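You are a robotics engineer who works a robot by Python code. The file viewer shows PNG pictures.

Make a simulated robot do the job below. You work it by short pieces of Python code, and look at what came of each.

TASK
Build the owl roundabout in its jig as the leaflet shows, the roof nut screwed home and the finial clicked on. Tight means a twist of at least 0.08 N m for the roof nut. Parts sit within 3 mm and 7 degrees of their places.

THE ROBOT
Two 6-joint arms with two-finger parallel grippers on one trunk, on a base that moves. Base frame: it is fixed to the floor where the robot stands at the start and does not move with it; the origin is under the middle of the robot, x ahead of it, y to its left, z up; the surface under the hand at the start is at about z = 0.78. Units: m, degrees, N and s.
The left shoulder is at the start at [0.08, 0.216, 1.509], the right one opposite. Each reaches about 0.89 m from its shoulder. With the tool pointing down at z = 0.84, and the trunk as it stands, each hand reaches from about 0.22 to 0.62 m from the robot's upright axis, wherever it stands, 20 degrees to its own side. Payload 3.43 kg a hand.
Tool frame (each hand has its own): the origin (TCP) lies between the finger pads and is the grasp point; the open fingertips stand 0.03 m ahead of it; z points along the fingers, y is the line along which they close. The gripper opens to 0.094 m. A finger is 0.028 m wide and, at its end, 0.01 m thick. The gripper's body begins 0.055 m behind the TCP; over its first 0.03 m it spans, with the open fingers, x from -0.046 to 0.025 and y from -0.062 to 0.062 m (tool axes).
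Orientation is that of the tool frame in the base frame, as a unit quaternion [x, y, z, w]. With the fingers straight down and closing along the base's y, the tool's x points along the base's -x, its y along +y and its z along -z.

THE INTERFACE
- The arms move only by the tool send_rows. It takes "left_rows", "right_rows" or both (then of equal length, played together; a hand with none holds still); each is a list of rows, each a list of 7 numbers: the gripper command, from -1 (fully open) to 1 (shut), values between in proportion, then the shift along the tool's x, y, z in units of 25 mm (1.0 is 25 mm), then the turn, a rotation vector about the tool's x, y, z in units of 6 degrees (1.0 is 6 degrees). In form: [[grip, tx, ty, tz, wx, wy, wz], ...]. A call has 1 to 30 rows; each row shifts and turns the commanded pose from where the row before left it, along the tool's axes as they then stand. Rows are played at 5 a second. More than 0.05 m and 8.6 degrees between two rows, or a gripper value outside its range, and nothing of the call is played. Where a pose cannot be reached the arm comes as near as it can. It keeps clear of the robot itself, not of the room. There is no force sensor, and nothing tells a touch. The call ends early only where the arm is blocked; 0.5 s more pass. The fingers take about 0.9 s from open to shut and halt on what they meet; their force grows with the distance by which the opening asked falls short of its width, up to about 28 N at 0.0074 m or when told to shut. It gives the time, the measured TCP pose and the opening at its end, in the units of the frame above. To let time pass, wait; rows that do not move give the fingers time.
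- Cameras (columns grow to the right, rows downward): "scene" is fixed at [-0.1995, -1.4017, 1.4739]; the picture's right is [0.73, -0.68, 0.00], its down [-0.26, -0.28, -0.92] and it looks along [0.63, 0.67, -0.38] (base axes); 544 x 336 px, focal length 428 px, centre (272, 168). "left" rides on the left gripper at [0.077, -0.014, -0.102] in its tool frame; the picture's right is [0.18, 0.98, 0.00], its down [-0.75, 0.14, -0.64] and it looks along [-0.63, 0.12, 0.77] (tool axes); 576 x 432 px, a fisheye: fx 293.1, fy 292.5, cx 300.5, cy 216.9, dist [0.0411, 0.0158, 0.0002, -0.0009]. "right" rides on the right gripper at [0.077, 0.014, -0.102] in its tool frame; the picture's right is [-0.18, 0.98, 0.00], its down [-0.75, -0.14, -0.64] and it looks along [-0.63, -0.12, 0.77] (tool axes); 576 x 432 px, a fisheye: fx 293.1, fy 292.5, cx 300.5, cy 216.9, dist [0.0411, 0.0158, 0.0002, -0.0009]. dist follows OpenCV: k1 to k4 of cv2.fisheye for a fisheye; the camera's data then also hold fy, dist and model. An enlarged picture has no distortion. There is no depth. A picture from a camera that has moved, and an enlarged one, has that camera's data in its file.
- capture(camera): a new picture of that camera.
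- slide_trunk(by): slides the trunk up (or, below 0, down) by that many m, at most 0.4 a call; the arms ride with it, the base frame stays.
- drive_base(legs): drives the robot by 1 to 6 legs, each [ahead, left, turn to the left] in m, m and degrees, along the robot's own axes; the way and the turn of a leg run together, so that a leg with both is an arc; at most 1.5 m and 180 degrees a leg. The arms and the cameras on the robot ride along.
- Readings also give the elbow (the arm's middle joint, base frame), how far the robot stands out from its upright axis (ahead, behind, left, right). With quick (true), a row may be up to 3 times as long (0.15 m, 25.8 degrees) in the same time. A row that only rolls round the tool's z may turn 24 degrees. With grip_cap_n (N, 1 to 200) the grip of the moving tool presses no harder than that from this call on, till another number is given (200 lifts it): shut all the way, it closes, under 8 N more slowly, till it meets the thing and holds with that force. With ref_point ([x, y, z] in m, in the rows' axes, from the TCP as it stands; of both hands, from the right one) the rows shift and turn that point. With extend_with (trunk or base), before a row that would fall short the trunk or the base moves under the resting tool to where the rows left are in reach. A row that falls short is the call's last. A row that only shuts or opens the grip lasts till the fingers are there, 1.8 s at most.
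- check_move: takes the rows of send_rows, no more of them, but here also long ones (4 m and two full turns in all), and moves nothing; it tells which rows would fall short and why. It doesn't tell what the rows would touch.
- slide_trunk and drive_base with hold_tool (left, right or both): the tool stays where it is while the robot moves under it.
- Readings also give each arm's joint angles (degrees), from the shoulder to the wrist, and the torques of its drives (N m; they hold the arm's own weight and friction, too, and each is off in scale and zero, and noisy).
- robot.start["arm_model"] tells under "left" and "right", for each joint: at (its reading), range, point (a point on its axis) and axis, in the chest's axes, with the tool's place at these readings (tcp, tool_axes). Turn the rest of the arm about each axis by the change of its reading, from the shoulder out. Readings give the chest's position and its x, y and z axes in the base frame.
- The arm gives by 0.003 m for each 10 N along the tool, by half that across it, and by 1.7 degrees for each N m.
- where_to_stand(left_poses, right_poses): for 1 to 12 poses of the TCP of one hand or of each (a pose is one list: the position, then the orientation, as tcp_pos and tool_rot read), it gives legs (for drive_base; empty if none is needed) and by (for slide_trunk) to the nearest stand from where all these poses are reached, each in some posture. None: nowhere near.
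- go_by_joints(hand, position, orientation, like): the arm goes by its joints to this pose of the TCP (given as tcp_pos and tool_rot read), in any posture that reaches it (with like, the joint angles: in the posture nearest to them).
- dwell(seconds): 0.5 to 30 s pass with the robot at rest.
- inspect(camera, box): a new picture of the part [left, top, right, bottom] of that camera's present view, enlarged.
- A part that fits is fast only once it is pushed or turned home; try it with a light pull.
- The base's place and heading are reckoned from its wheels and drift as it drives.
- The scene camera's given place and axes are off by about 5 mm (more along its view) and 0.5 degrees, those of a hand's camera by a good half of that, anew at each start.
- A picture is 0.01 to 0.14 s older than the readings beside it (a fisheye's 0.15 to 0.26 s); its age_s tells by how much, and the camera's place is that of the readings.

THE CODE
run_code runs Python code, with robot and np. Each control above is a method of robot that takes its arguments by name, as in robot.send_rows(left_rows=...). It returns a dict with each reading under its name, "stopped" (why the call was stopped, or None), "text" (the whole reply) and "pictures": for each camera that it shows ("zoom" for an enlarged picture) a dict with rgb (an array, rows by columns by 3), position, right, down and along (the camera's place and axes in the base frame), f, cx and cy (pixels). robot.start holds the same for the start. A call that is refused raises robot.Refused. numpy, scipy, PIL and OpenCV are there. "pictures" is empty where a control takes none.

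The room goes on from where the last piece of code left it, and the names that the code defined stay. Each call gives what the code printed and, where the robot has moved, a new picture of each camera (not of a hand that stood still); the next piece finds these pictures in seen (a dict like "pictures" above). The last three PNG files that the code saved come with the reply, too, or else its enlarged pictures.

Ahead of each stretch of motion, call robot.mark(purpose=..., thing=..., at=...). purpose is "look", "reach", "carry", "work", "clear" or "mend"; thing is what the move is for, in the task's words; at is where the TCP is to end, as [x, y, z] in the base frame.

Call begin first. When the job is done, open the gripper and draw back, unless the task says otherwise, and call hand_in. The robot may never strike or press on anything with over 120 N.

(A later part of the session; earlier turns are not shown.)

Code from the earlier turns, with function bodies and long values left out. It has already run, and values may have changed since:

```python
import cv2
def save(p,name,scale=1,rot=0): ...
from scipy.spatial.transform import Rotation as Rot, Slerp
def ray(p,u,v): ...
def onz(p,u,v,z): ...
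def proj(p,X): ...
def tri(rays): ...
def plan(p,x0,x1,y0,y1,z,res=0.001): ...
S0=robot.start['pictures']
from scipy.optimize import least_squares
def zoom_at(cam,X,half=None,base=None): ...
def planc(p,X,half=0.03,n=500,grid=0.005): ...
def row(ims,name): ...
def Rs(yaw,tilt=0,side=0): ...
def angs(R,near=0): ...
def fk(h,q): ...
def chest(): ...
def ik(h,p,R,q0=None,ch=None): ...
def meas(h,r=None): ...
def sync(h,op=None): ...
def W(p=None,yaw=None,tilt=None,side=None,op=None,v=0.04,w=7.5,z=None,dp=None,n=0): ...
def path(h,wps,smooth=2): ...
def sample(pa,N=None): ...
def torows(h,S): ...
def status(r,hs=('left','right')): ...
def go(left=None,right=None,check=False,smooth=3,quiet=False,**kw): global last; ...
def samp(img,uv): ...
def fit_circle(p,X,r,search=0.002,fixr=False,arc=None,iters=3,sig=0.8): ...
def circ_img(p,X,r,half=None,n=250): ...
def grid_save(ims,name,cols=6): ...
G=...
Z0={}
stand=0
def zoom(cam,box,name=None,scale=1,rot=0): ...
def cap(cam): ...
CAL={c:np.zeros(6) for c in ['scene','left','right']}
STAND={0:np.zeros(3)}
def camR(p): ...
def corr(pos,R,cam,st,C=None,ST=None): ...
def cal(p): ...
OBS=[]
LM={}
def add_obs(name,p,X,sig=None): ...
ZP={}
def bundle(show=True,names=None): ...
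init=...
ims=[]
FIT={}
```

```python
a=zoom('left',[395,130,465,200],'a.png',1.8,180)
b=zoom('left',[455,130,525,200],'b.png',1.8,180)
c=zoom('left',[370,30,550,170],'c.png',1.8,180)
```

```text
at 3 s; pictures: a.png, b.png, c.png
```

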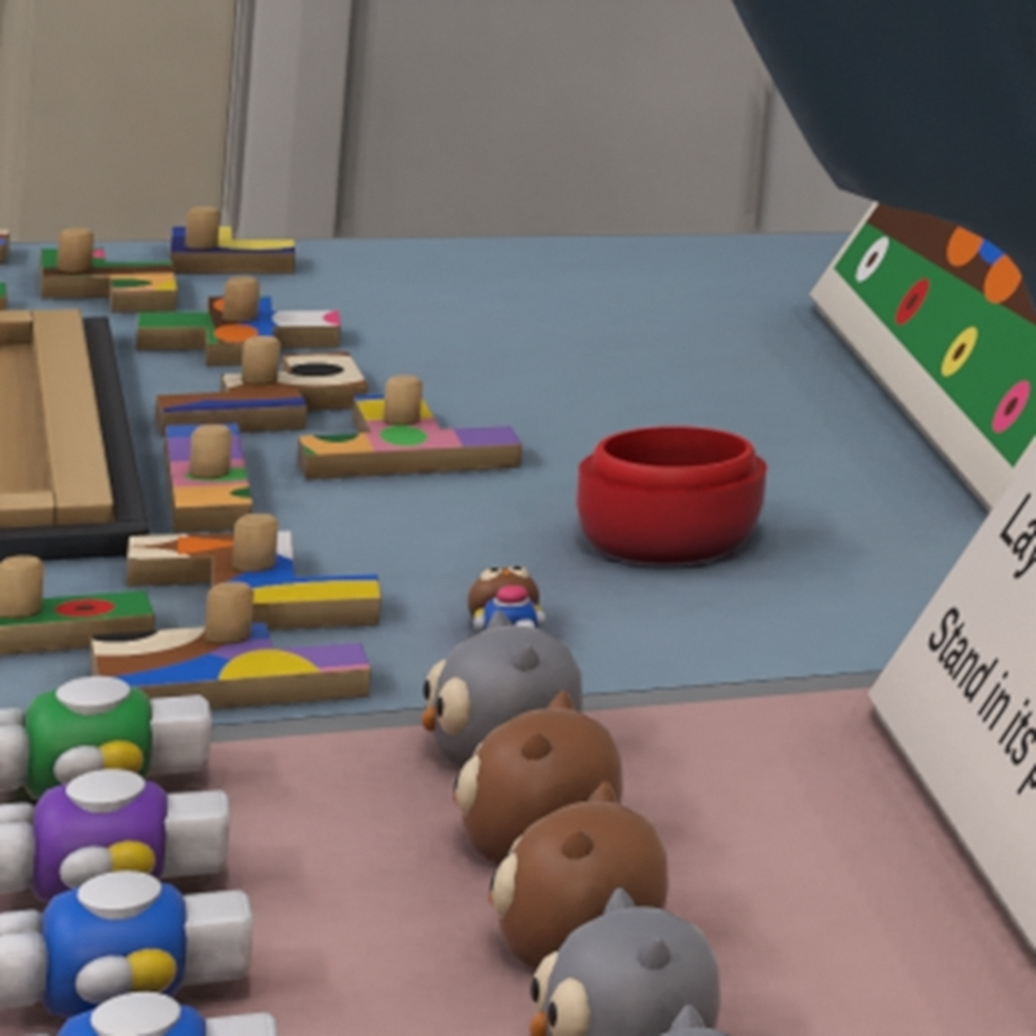

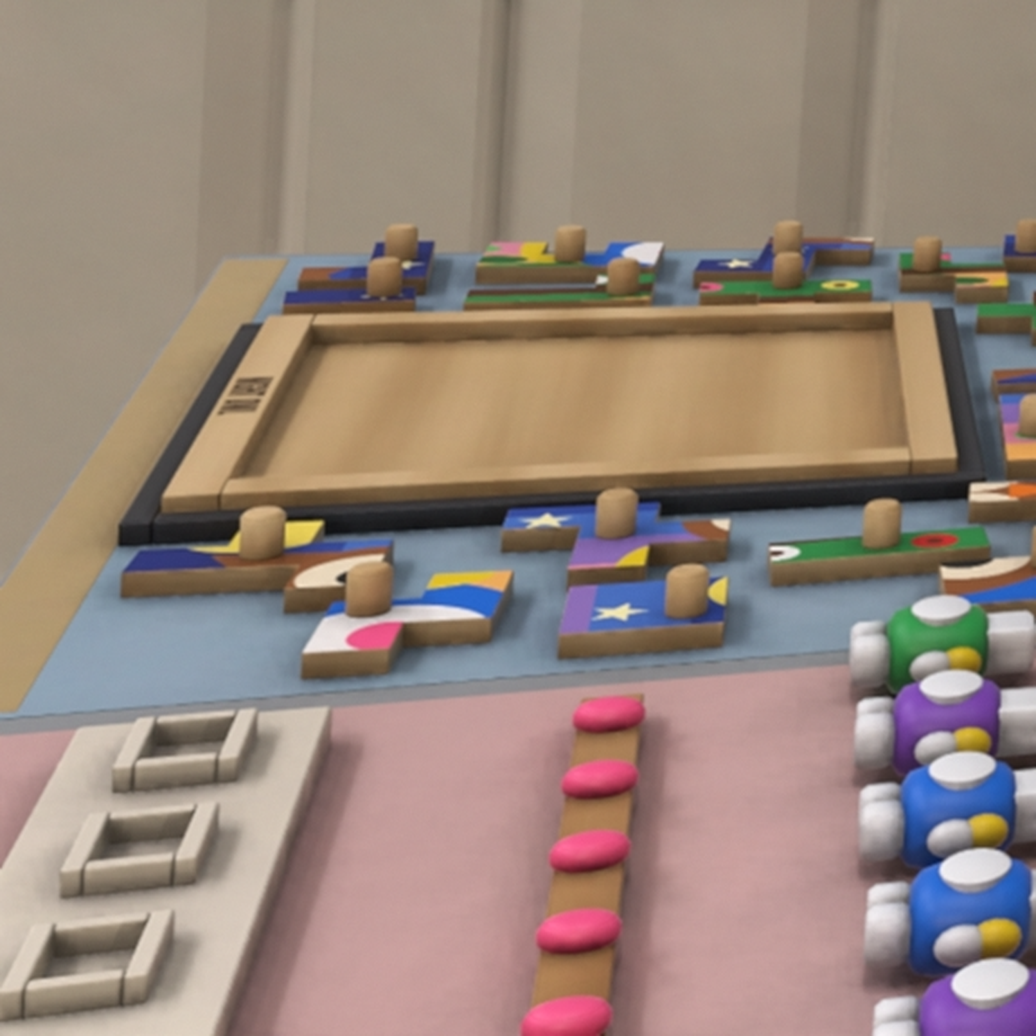

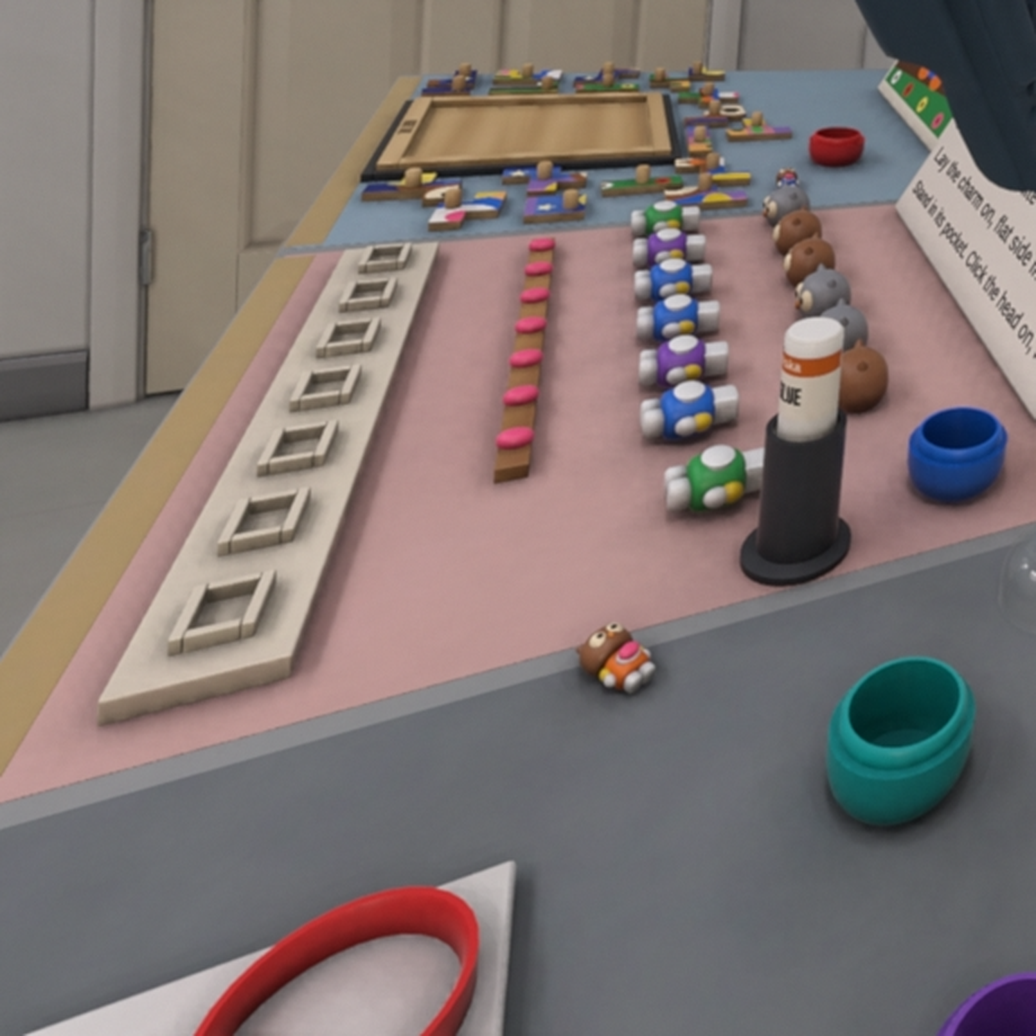

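```python
robot.mark(purpose='reach',thing='washer (right hand), platform (left hand)',at=[0.515,-0.055,0.92])
r=go(left=[W([0.34,0.10,1.0],yaw=-10,tilt=0,op=0.05,w=8)],right=[W([0.52,-0.13,0.97],yaw=12,side=0,op=0.06),W([0.515,-0.055,0.92],yaw=15,op=0.05)],smooth=2)
a=zoom('scene',[178,95,268,151],'a.png',2)
```

```text
left pos [0.3391 0.0999 0.9976] ang [-9.76 -0.23 -0.02] err mm [-0.9 -0.1 -2.4] open 0.0502 q [-24.0, -10.6, 0.0, 117.7, 0.1, -107.3, 14.2] tau [-0.09, 3.65, 0.04, 5.2, 0.04, -0.07, -0.04]
right pos [ 0.5161 -0.0539  0.9176] ang [14.82  0.08 -0.24] err mm [ 1.1  1.1 -2.4] open 0.05 q [-20.4, 18.3, 0.0, 68.7, -0.2, -87.1, 5.5] tau [-0.16, 19.71, 0.1, 5.48, -0.08, -0.15, -0.04]
t 6.8 stopped None chest [0.0011, -0.0001, 1.5085] base [-0.0017, 0.0, 0.1]
at 7 s; pictures: scene, right, left, a.png
```

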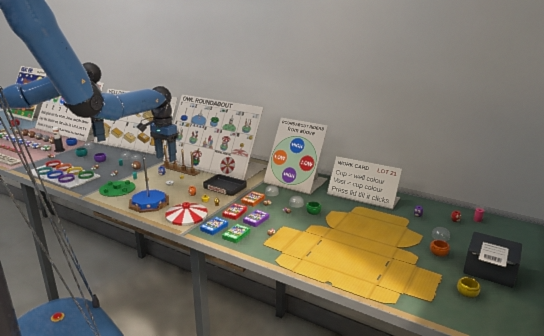

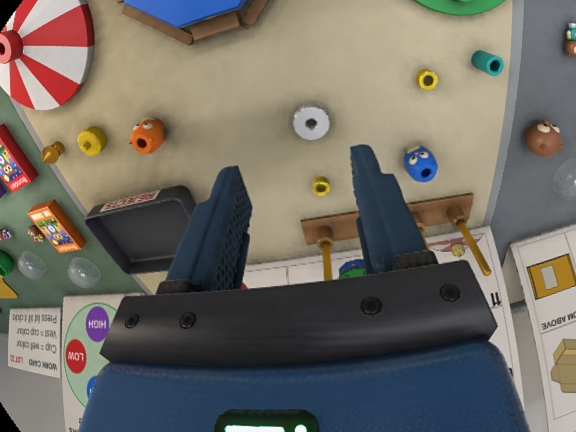

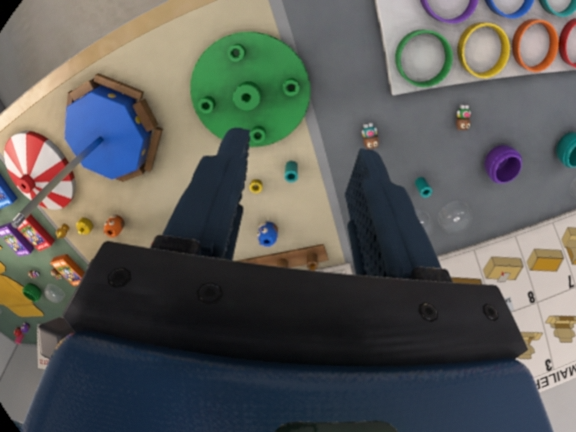

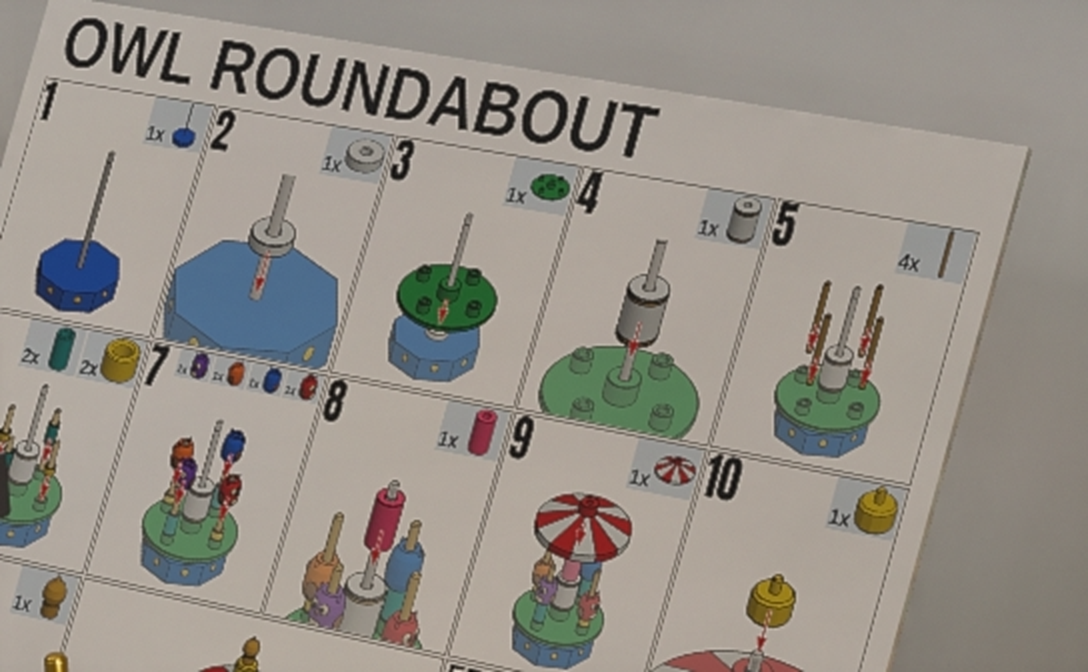

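```python
r=robot.capture(camera='left');print(r['text'])
a=zoom('left',[0,280,80,360],'a.png',1.6,180)
b=zoom('right',[0,270,100,370],'b.png',1.6,180)
```

```text
taken
at 7 s; pictures: a.png, b.png
```

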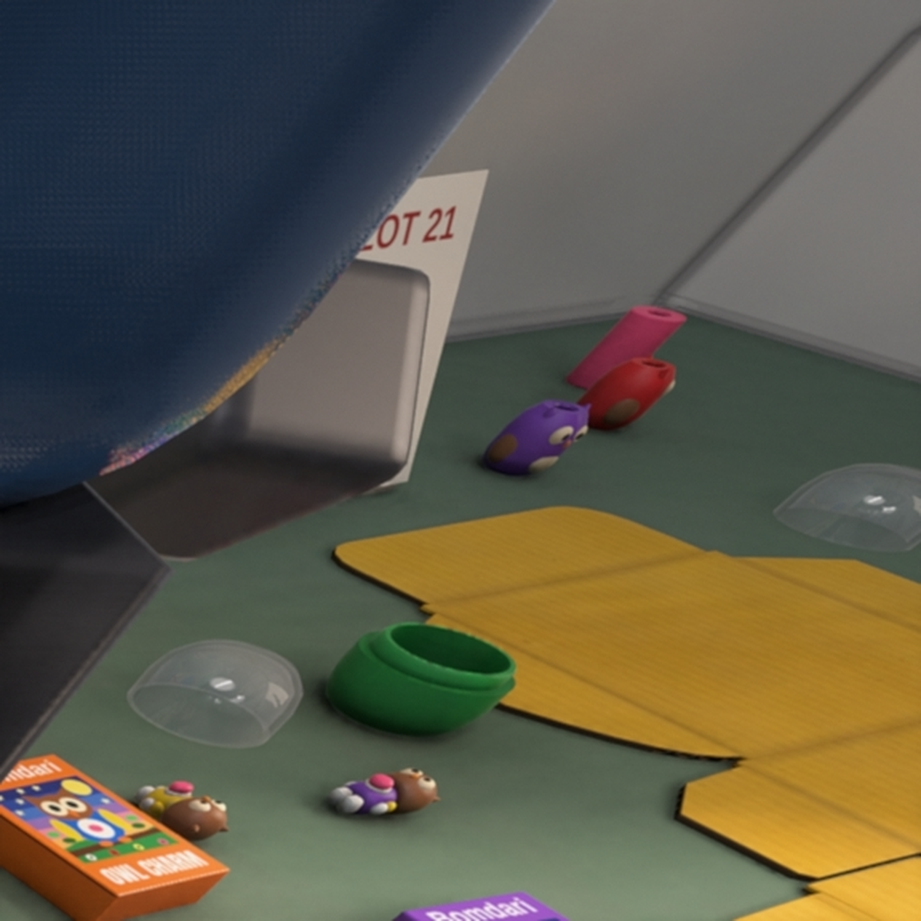

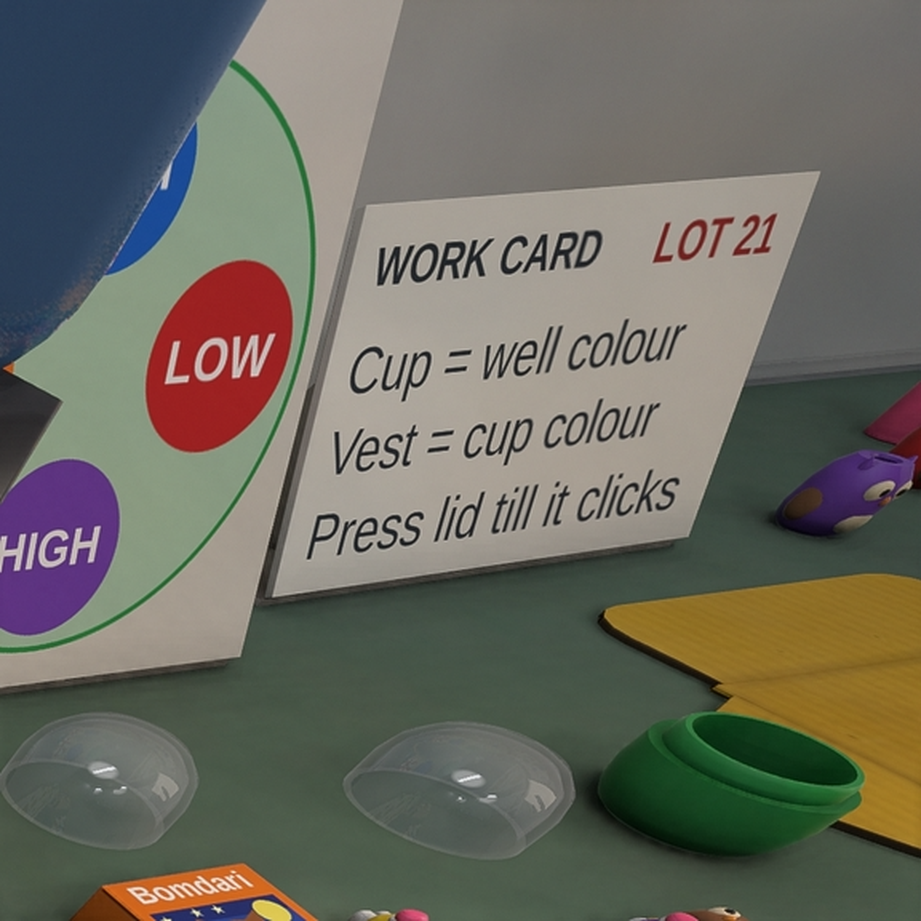

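```python
RAD=dict(washer=.015,y1=.008,y2=.008,t1=.008,t2=.008,blue=.0045,orange=.0045,nut=.0138,s1=.009,s2=.009)
def visible(base,X,m=6):
    u,v=proj(base,X)[0];H,Wd=base['rgb'].shape[:2]
    return m<u<Wd-m and m<v<H-m and (np.array(X)-base['position'])@base['along']>0
PEND={}
def look(cams,names,search=0.003,name='a.png',cols=7,n=200):
    global PEND
    PEND={};ims=[]
    for c in cams:
        base=cal(cap(c))
        for nm in names:
            if not visible(base,LM[nm]): continue
            p=cal(zoom_at(c,LM[nm],base=base))
            X,r,e=fit_circle(p,LM[nm],RAD[nm],search,fixr=True,iters=2)
            X,r,e=fit_circle(p,X,RAD[nm],0.0008,iters=2)
            PEND[nm,c]=(p,X)
            print(nm,c,'d mm',((X-LM[nm])[:2]*1000).round(2),'r',round(r*1000,2),'e',round(e,2))
            im=circ_img(p,X,r,n=n);cv2.putText(im,nm+' '+c,(3,14),0,0.5,(255,255,255),1);ims.append(im)
    grid_save(ims,name,cols)
def accept(skip=(),only=None):
    for (nm,c),(p,X) in PEND.items():
        if (nm,c) in skip or nm in skip: continue
        if only is not None and (nm,c) not in only and nm not in only: continue
        add_obs(nm,p,X,sig=0.0006 if RAD[nm]<0.005 or nm=='nut' else None)
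    PEND.clear()
LM['y2'][:]=tri([(cal(Z0['y2','left'])['position'],(LM['y2']-cal(Z0['y2','left'])['position'])/np.linalg.norm(LM['y2']-cal(Z0['y2','left'])['position'])),(np.array([0,0,0.797]),np.array([0.4725,0.0445,0])/np.hypot(0.4725,0.0445))])[0]
print(cap('left')['position'],seen['left']['position'],cap('right')['position'],seen['right']['position'])
look(['left','right'],['washer','y1','y2','t1','t2','blue','orange','nut','s1'])
```

```text
[0.2614 0.0992 1.1011] [0.2614 0.0992 1.1011] [ 0.4378 -0.0589  1.0203] [ 0.4378 -0.0589  1.0203]
washer left d mm [-0.2   1.18] r 15.1 e 0.15
y1 left d mm [1.02 2.96] r 7.92 e 0.14
y2 left d mm [-1.52  0.64] r 7.93 e 0.02
t1 left d mm [-1.78  0.47] r 7.92 e 0.02
t2 left d mm [-2.03  0.25] r 7.92 e 0.02
blue left d mm [-2.15  0.54] r 4.4 e 0.02
orange left d mm [-1.19  0.76] r 4.35 e 0.03
nut left d mm [-1.01  0.56] r 13.7 e 0.05
s1 left d mm [0.12 0.85] r 9.02 e 0.06
washer right d mm [1.63 0.2 ] r 14.83 e 0.02
y1 right d mm [1.25 0.11] r 7.88 e 0.02
y2 right d mm [ 2.04 -0.24] r 7.88 e 0.02
t1 right d mm [ 2.11 -0.54] r 7.92 e 0.03
blue right d mm [ 1.44 -0.72] r 4.42 e 0.02
orange right d mm [1.36 1.56] r 4.41 e 0.02
nut right d mm [0.94 2.73] r 13.56 e 0.09
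s1 right d mm [2.41 2.32] r 9.05 e 0.04
at 7 s; pictures: a.png
```

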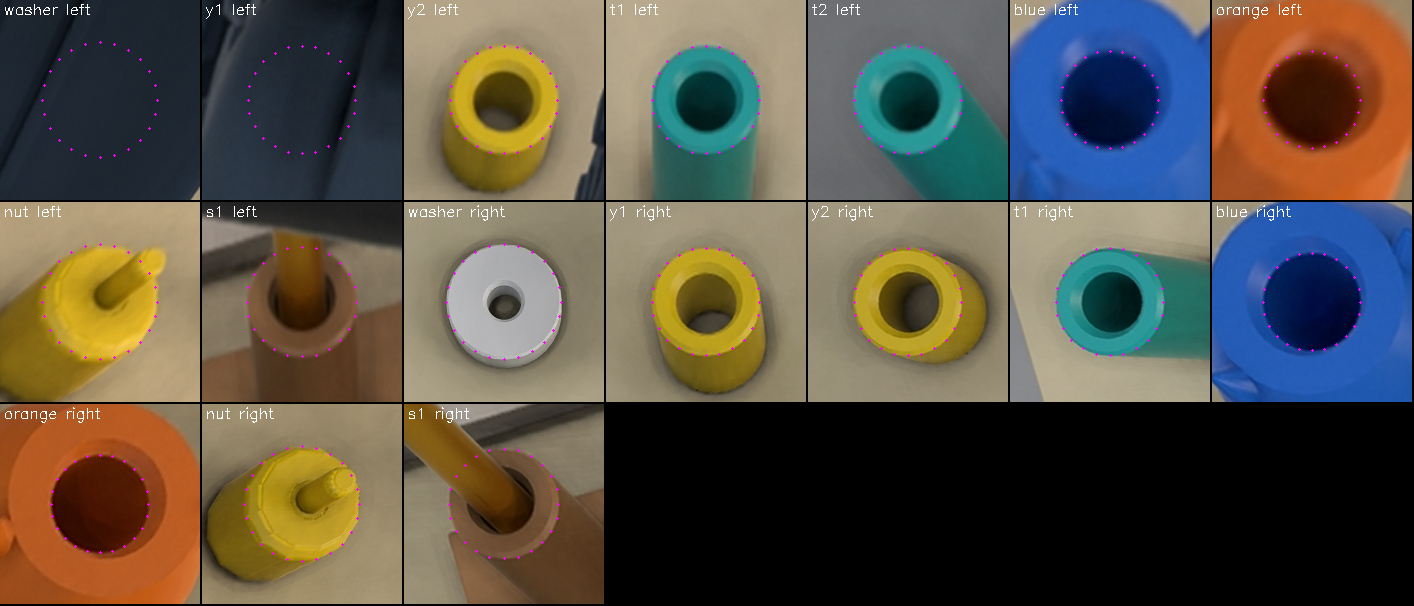

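```python
accept(skip=[('washer','left'),('y1','left')])
bundle()
Lb=cal(cap('left'));Sb=cal(cap('scene'))
for n,(u,v,z,r) in dict(hub=(246,96,0.806,.015),pa=(236,52,0.80,.009),pb=(291,87,0.80,.009),pc=(258,135,0.80,.009),pd=(206,105,0.80,.009),roofhub=(26,184,0.82,.0135)).items():
    LM[n]=onz(Lb,u,v,z);RAD[n]=r;print(n,LM[n])
ims=[]
for c,b in (('left',Lb),('scene',Sb)):
    p=cal(zoom_at(c,LM['hub'],half=70 if c=='left' else 40,base=b))
    ims.append(planc(p,LM['hub'],0.075,750,0.01))
row(ims,'a.png')
p=cal(zoom('left',[0,130,110,240],'b.png',1.5,180))
```

```text
scene [-2.25  0.29  0.64] [ 0.089 -0.273 -0.433]
left [1.83 3.39 5.11] [-0.114  0.14   0.344]
right [ 4.7  -2.95 -5.44] [-0.066 -0.168 -0.086]
blue [0.546  0.0599 0.8178] [('s', 0.19), ('l', 0.16), ('l', 0.15), ('r', 0.11)]
nut [ 0.5429 -0.2505  0.8009] [('l', 0.21), ('r', 0.21), ('s', 0.27), ('l', 0.15), ('r', 0.28)]
orange [ 0.5347 -0.1801  0.8178] [('s', 0.02), ('l', 0.19), ('r', 0.08), ('l', 0.11), ('r', 0.07)]
s1 [0.6036 0.1239 0.8109] [('l', 0.02), ('l', 0.02), ('r', 0.04)]
s2 [0.6184 0.0774 0.8085] [('l', 0.0)]
t1 [0.4469 0.0937 0.8119] [('s', 0.14), ('l', 0.07), ('l', 0.11), ('r', 0.11)]
t2 [0.4658 0.2634 0.812 ] [('s', 0.04), ('l', 0.04), ('l', 0.05)]
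washer [ 0.5227 -0.0402  0.794 ] [('s', 0.03), ('l', 0.03), ('r', 0.04), ('r', 0.01)]
y1 [ 0.5857 -0.0248  0.7961] [('s', 0.18), ('l', 0.11), ('r', 0.11), ('r', 0.09)]
y2 [0.4732 0.0486 0.7959] [('l', 0.07), ('l', 0.05), ('r', 0.07)]
rms 0.124
hub [0.3521 0.048  0.806 ]
pa [0.3074 0.04   0.8   ]
pb [0.345  0.0935 0.8   ]
pc [0.399  0.0568 0.8   ]
pd [0.3617 0.0026 0.8   ]
roofhub [ 0.439  -0.3004  0.82  ]
at 7 s; pictures: a.png, b.png
```

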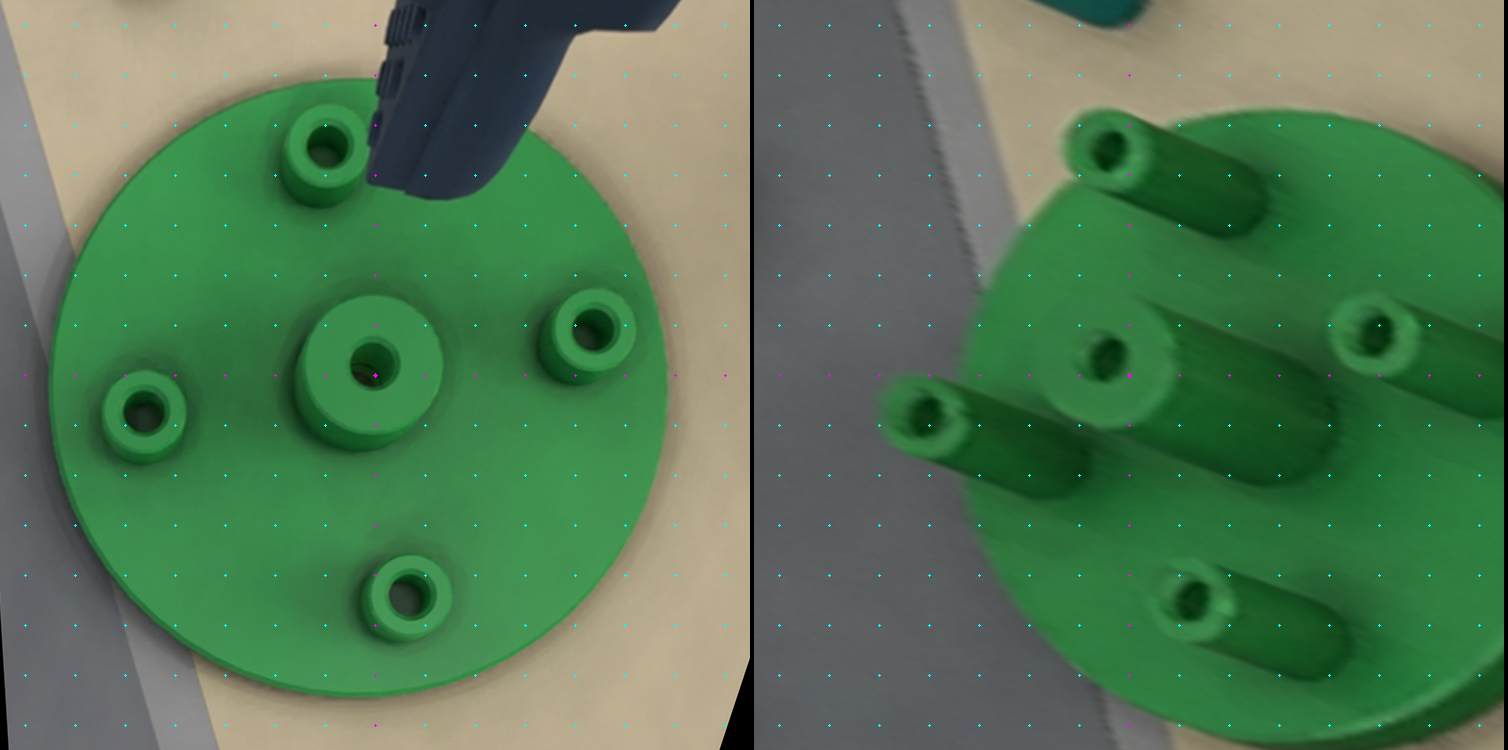

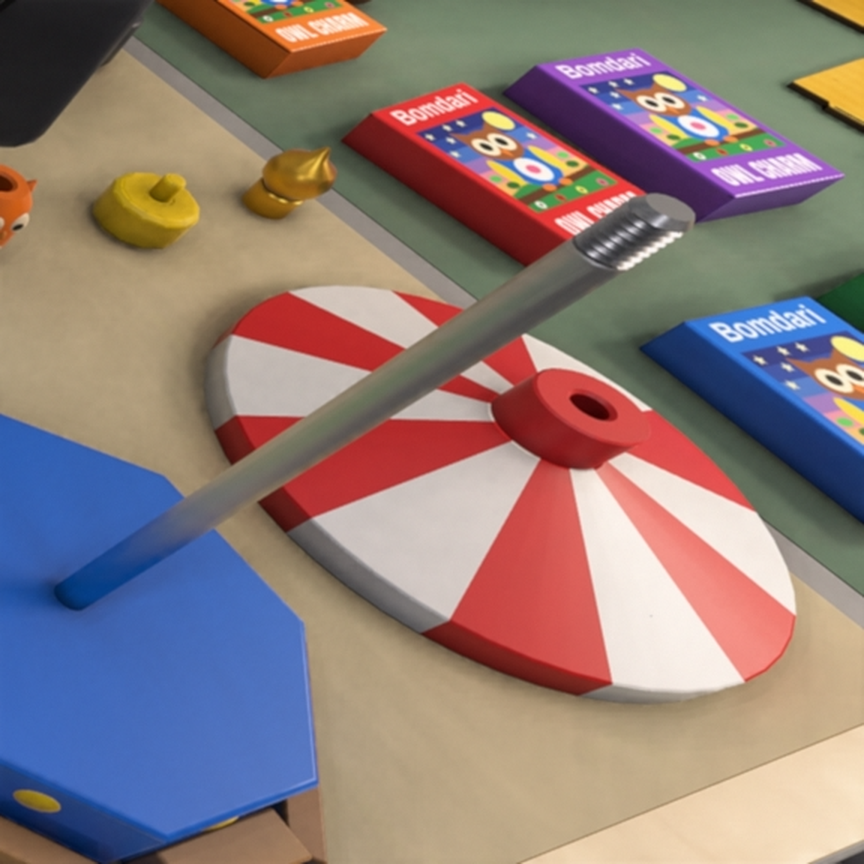

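```python
FR=[zoom('right',[195,150,275,230]),zoom('right',[325,130,405,210])]
FL=[zoom('left',[190,115,270,195]),zoom('left',[325,135,405,215])]
row([f['rgb'] for f in FR],'a.png');row([f['rgb'] for f in FL],'b.png')
row([zoom('right',[160,140,300,310])['rgb'],zoom('right',[320,130,460,300])['rgb']],'c.png')
```

```text
at 7 s; pictures: a.png, b.png, c.png
```

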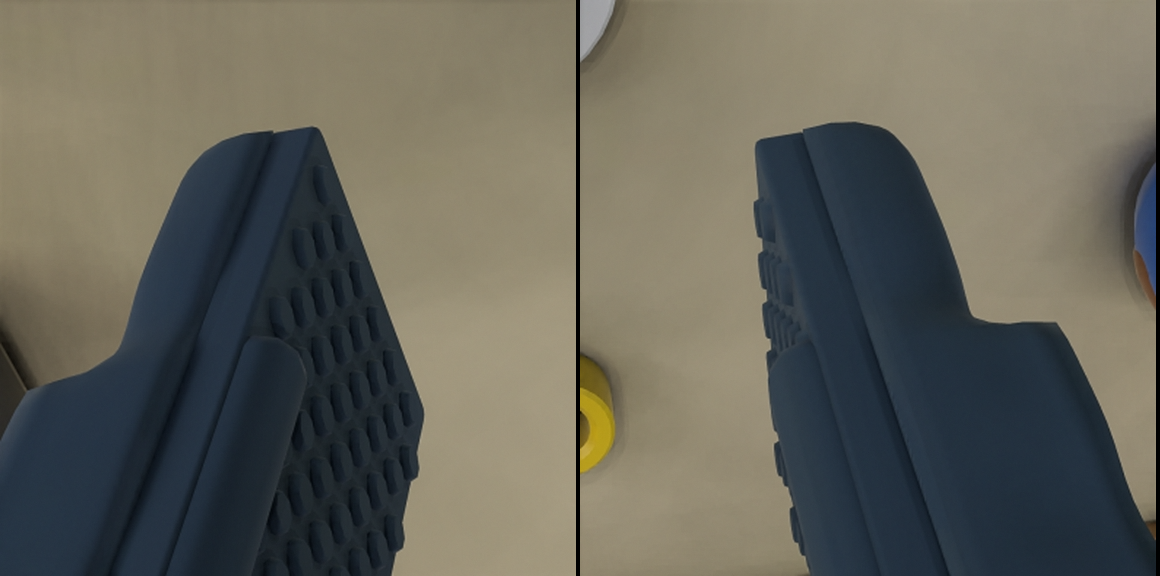

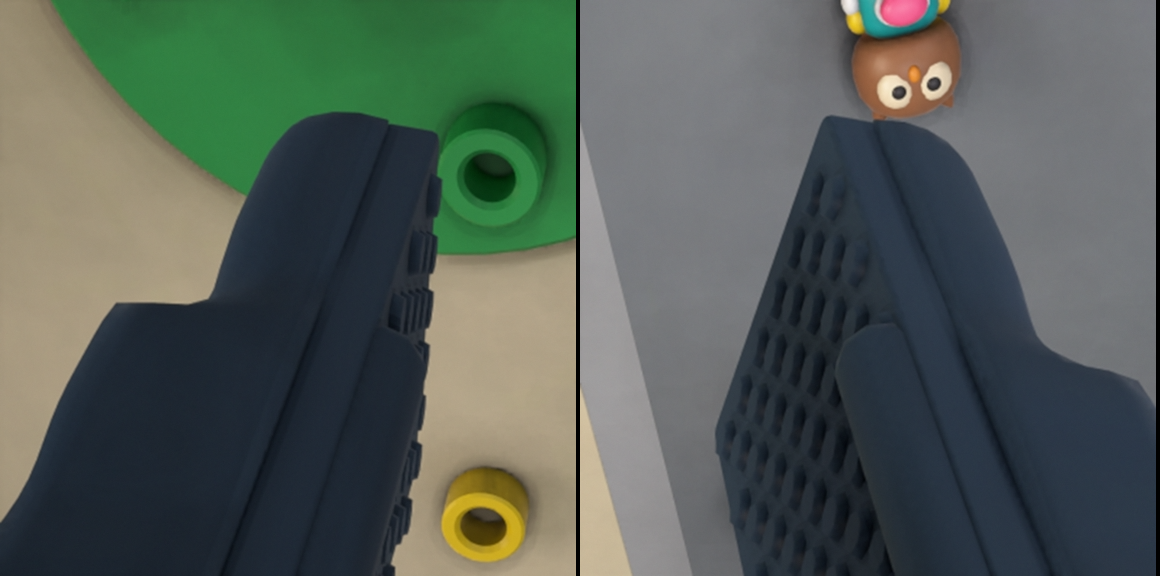

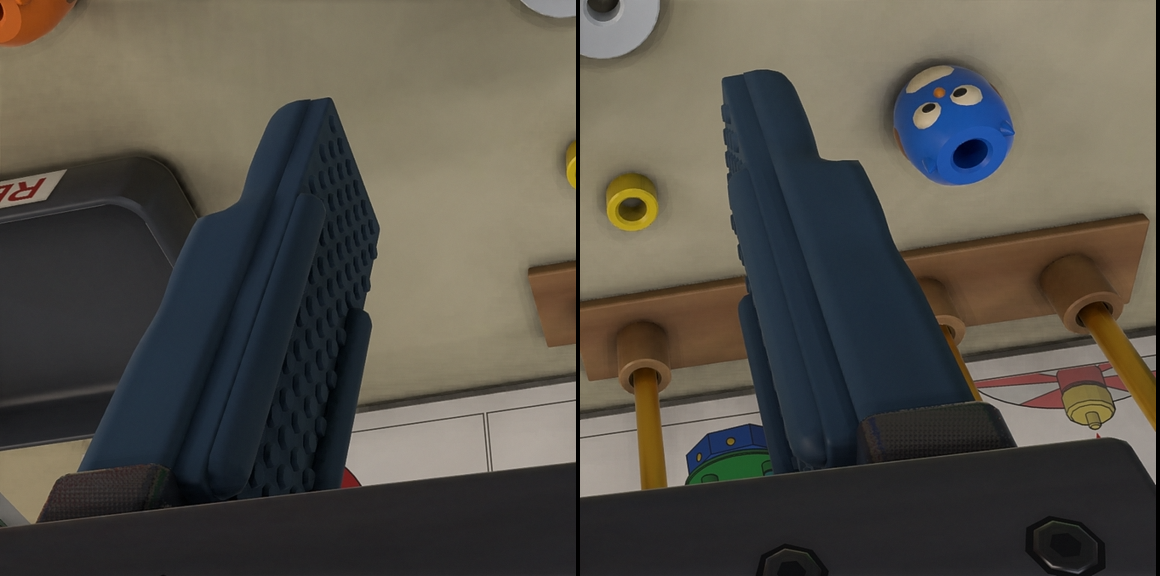

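```python
def mount(h):
    s=1 if h=='left' else -1
    Rm=Rot.from_euler('z',-s*10.6,degrees=True).as_matrix()@np.array([[0,1,0],[-np.cos(np.radians(40)),0,-np.sin(np.radians(40))],[-np.sin(np.radians(40)),0,np.cos(np.radians(40))]]).T
    return np.array([0.0767,-s*0.0143,-0.102]),Rm
for h in ['left','right']:
    p,R=meas(h,robot.start);print(h,(R.T@camR(S0[h])).T,R.T@(S0[h]['position']-p),'\n',mount(h)[1].T)
def in_tool(p):
    raw=p.get('raw',p);h=raw['cam'];t,Rm=mount(h);d=CAL[h]
    pos=t+Rm@d[:3];R=Rm@Rot.from_rotvec(d[3:]).as_matrix()
    q=dict(raw);q.update(position=pos,right=R[:,0],down=R[:,1],along=R[:,2]);return q
def pair(pa,ua,pb,ub,sep):
    o,d1=ray(in_tool(pa),*ua);_,d2=ray(in_tool(pb),*ub)
    A=np.c_[-d1,d2];s,res,_,_=np.linalg.lstsq(A,np.array([0,sep,0]),rcond=None)
    return o+s[0]*d1,o+s[1]*d2
for sep in (0.050,0.0515):
    print('R',pair(FR[0],(316,127),FR[1],(756-580,140),sep))
    print('L',pair(FL[0],(438,132),FL[1],(828-580,116),sep))
print('R0',pair(S0['right'],(203.5,173),S0['right'],(389.5,140),0.0955))
print('L0',pair(S0['left'],(202,125),S0['left'],(403,158),0.0955))
```

```text
left [[ 0.1861  0.9825  0.0008]
 [-0.7532  0.1431 -0.642 ]
 [-0.6309  0.1189  0.7667]] [ 0.0777 -0.014  -0.1012] 
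 [[ 0.184   0.9829  0.    ]
 [-0.753   0.1409 -0.6428]
 [-0.6318  0.1182  0.766 ]]
right [[-0.1839  0.9829  0.001 ]
 [-0.7535 -0.1403 -0.6423]
 [-0.6312 -0.1188  0.7665]] [ 0.0787  0.0158 -0.1009] 
 [[-0.184   0.9829  0.    ]
 [-0.753  -0.1409 -0.6428]
 [-0.6318 -0.1182  0.766 ]]
R (array([ 0.0233, -0.0198,  0.008 ]), array([0.0233, 0.0302, 0.008 ]))
L (array([ 0.0179, -0.0231,  0.0186]), array([0.0177, 0.0269, 0.0186]))
R (array([ 0.0215, -0.021 ,  0.0113]), array([0.0216, 0.0305, 0.0114]))
L (array([ 0.0163, -0.0235,  0.0222]), array([0.0161, 0.028 , 0.0221]))
R0 (array([ 0.0152, -0.0444,  0.0228]), array([0.0162, 0.0511, 0.0233]))
L0 (array([ 0.0162, -0.0456,  0.0212]), array([0.0162, 0.0499, 0.0213]))
at 7 s; pictures: none, as the robot has not moved
```

```python
r=robot.dwell(seconds=0.5);last=r;status(r)
print(cap('left')['position'],cap('right')['position'])
FR2=[zoom('right',[195,150,275,230]),zoom('right',[325,130,405,210])]
FL2=[zoom('left',[190,115,270,195]),zoom('left',[325,135,405,215])]
row([f['rgb'] for f in FR2],'b.png');row([f['rgb'] for f in FL2],'c.png')
look(['left','right'],['washer','y1','y2','t1','t2','blue','orange'])
```

```text
left pos [0.3391 0.0999 0.9976] ang [-9.76 -0.23 -0.02] err mm [-0.9 -0.1 -2.4] open 0.0502 q [-24.0, -10.6, 0.0, 117.7, 0.1, -107.3, 14.2] tau [-0.13, 3.8, 0.13, 5.2, 0.03, -0.07, -0.07]
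right pos [ 0.5162 -0.0539  0.9174] ang [14.82  0.08 -0.24] err mm [ 1.2  1.1 -2.6] open 0.05 q [-20.4, 18.4, 0.0, 68.7, -0.2, -87.0, 5.5] tau [-0.02, 19.11, 0.19, 5.88, -0.12, -0.06, 0.0]
t 7.3 stopped None chest [0.0011, -0.0001, 1.5085] base [-0.0017, 0.0, 0.1]
[0.2614 0.0993 1.101 ] [ 0.438  -0.0589  1.0201]
washer left d mm [0.96 0.81] r 15.03 e 0.13
y1 left d mm [-2.1  -1.99] r 7.99 e 0.11
y2 left d mm [-0.08 -0.05] r 7.94 e 0.01
t1 left d mm [-0.06  0.01] r 7.96 e 0.02
t2 left d mm [ 0.09 -0.03] r 7.97 e 0.02
blue left d mm [-0.29  0.01] r 4.42 e 0.02
orange left d mm [-0.18  0.09] r 4.36 e 0.04
washer right d mm [0.37 0.06] r 14.98 e 0.02
y1 right d mm [0.65 0.04] r 7.98 e 0.02
y2 right d mm [0.34 0.3 ] r 7.94 e 0.03
t1 right d mm [0.31 0.32] r 7.98 e 0.03
blue right d mm [0.48 0.24] r 4.47 e 0.01
orange right d mm [ 0.3  -0.23] r 4.47 e 0.02
at 7 s; pictures: scene, b.png, c.png, a.png
```

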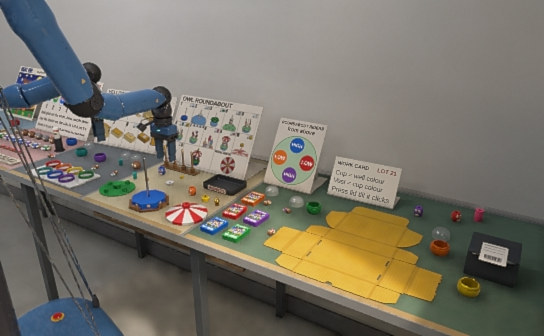

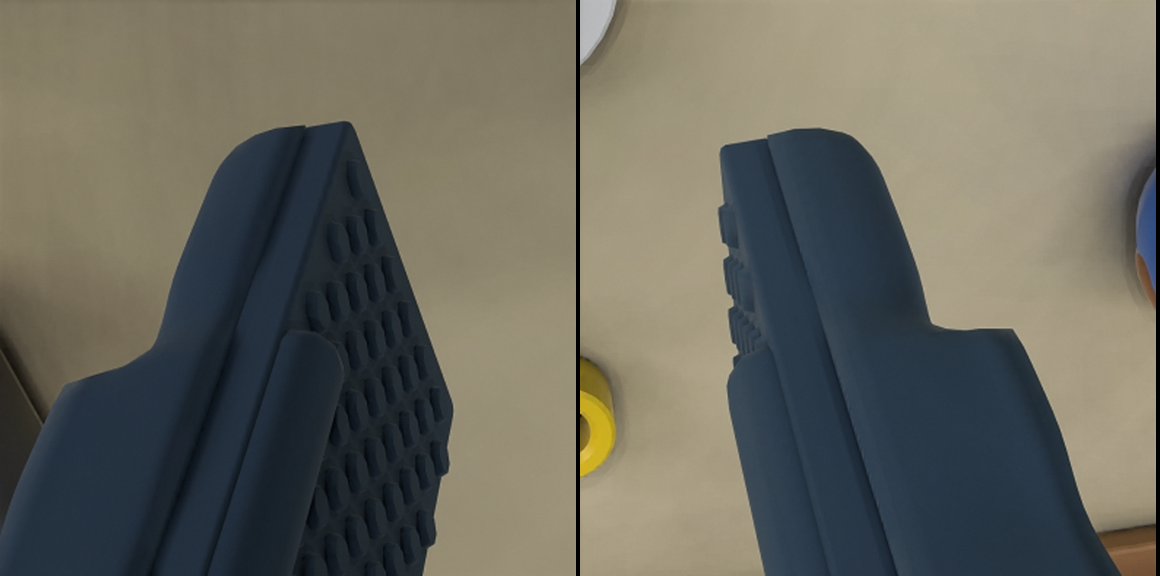

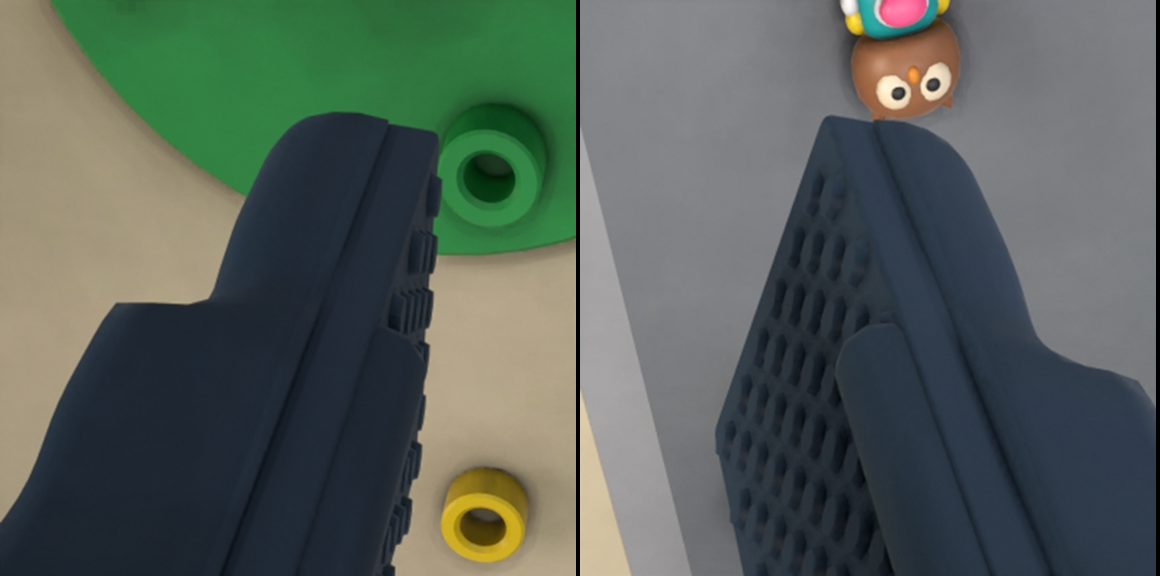

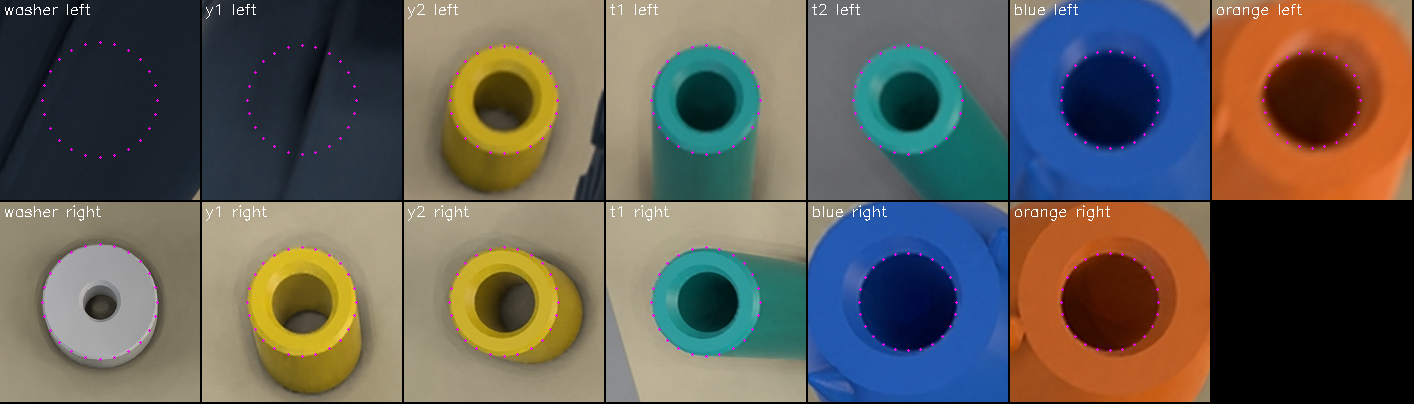

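```python
# replace unsettled second-view observations
OBS[:]=[o for o in OBS if o['cam']=='scene' or np.linalg.norm(o['pos']-S0[o['cam']]['position'])<0.01 or o['n'] in('s1',) and o['cam']=='left']
accept(skip=[('washer','left'),('y1','left')])
bundle()
for c in (0.0,0.0015,0.003):
    print(c,'R',pair(FR2[0],(347,121),FR2[1],(721-580,146),0.05+c))
    print(c,'L',pair(FL2[0],(438,132),FL2[1],(828-580,116),0.0502+c))
    print(c,'R0',pair(S0['right'],(202.5,174),S0['right'],(390,141),0.0941+c))
    print(c,'L0',pair(S0['left'],(202,125),S0['left'],(402,158),0.0943+c))
ims=[]
for h,pts in (('right',[(203,174),(390,141)]),('left',[(202,125),(402,158)])):
    for u,v in pts:
        ims.append(cv2.resize(S0[h]['rgb'][v-12:v+12,u-12:u+12],None,fx=15,fy=15,interpolation=cv2.INTER_CUBIC))
row(ims,'a.png')
```

```text
scene [-2.57  0.16  0.88] [ 0.105 -0.267 -0.45 ]
left [2.21 3.44 4.78] [-0.158  0.104  0.33 ]
right [ 4.42 -3.32 -5.42] [-0.108 -0.093 -0.008]
blue [0.5461 0.0601 0.8183] [('s', 0.19), ('l', 0.13), ('l', 0.19), ('r', 0.12)]
nut [ 0.5429 -0.2504  0.8015] [('l', 0.14), ('r', 0.35), ('s', 0.23)]
orange [ 0.5346 -0.18    0.8182] [('s', 0.09), ('l', 0.25), ('r', 0.08), ('l', 0.11), ('r', 0.27)]
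s1 [0.6036 0.124  0.8114] [('l', 0.0), ('l', 0.0)]
s2 [0.6187 0.0774 0.8086] [('l', 0.0)]
t1 [0.447  0.0939 0.8123] [('s', 0.13), ('l', 0.08), ('l', 0.08), ('r', 0.12)]
t2 [0.4659 0.2634 0.8125] [('s', 0.04), ('l', 0.03), ('l', 0.04)]
washer [ 0.5227 -0.0401  0.7945] [('s', 0.03), ('l', 0.04), ('r', 0.03), ('r', 0.02)]
y1 [ 0.5858 -0.0247  0.7967] [('s', 0.2), ('l', 0.11), ('r', 0.12), ('r', 0.1)]
y2 [0.4732 0.0487 0.7963] [('l', 0.08), ('l', 0.09), ('r', 0.12)]
rms 0.137
0.0 R (array([ 0.018 , -0.0212,  0.0188]), array([0.018 , 0.0288, 0.0188]))
0.0 L (array([ 0.0178, -0.0229,  0.0188]), array([0.0177, 0.0273, 0.0187]))
0.0 R0 (array([ 0.0166, -0.0435,  0.0199]), array([0.0174, 0.0505, 0.0203]))
0.0 L0 (array([ 0.0167, -0.0451,  0.0201]), array([0.0166, 0.0492, 0.02  ]))
0.0015 R (array([ 0.0161, -0.0225,  0.0225]), array([0.0161, 0.029 , 0.0224]))
0.0015 L (array([ 0.0162, -0.0233,  0.0224]), array([0.0161, 0.0284, 0.0223]))
0.0015 R0 (array([ 0.0156, -0.0446,  0.0219]), array([0.0163, 0.051 , 0.0223]))
0.0015 L0 (array([ 0.0158, -0.0456,  0.022 ]), array([0.0157, 0.0502, 0.022 ]))
0.003 R (array([ 0.0142, -0.0237,  0.0261]), array([0.0142, 0.0293, 0.0261]))
0.003 L (array([ 0.0146, -0.0236,  0.0259]), array([0.0144, 0.0296, 0.0259]))
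0.003 R0 (array([ 0.0145, -0.0456,  0.0239]), array([0.0153, 0.0515, 0.0243]))
0.003 L0 (array([ 0.0149, -0.0462,  0.0239]), array([0.0149, 0.0511, 0.0239]))
at 7 s; pictures: a.png
```

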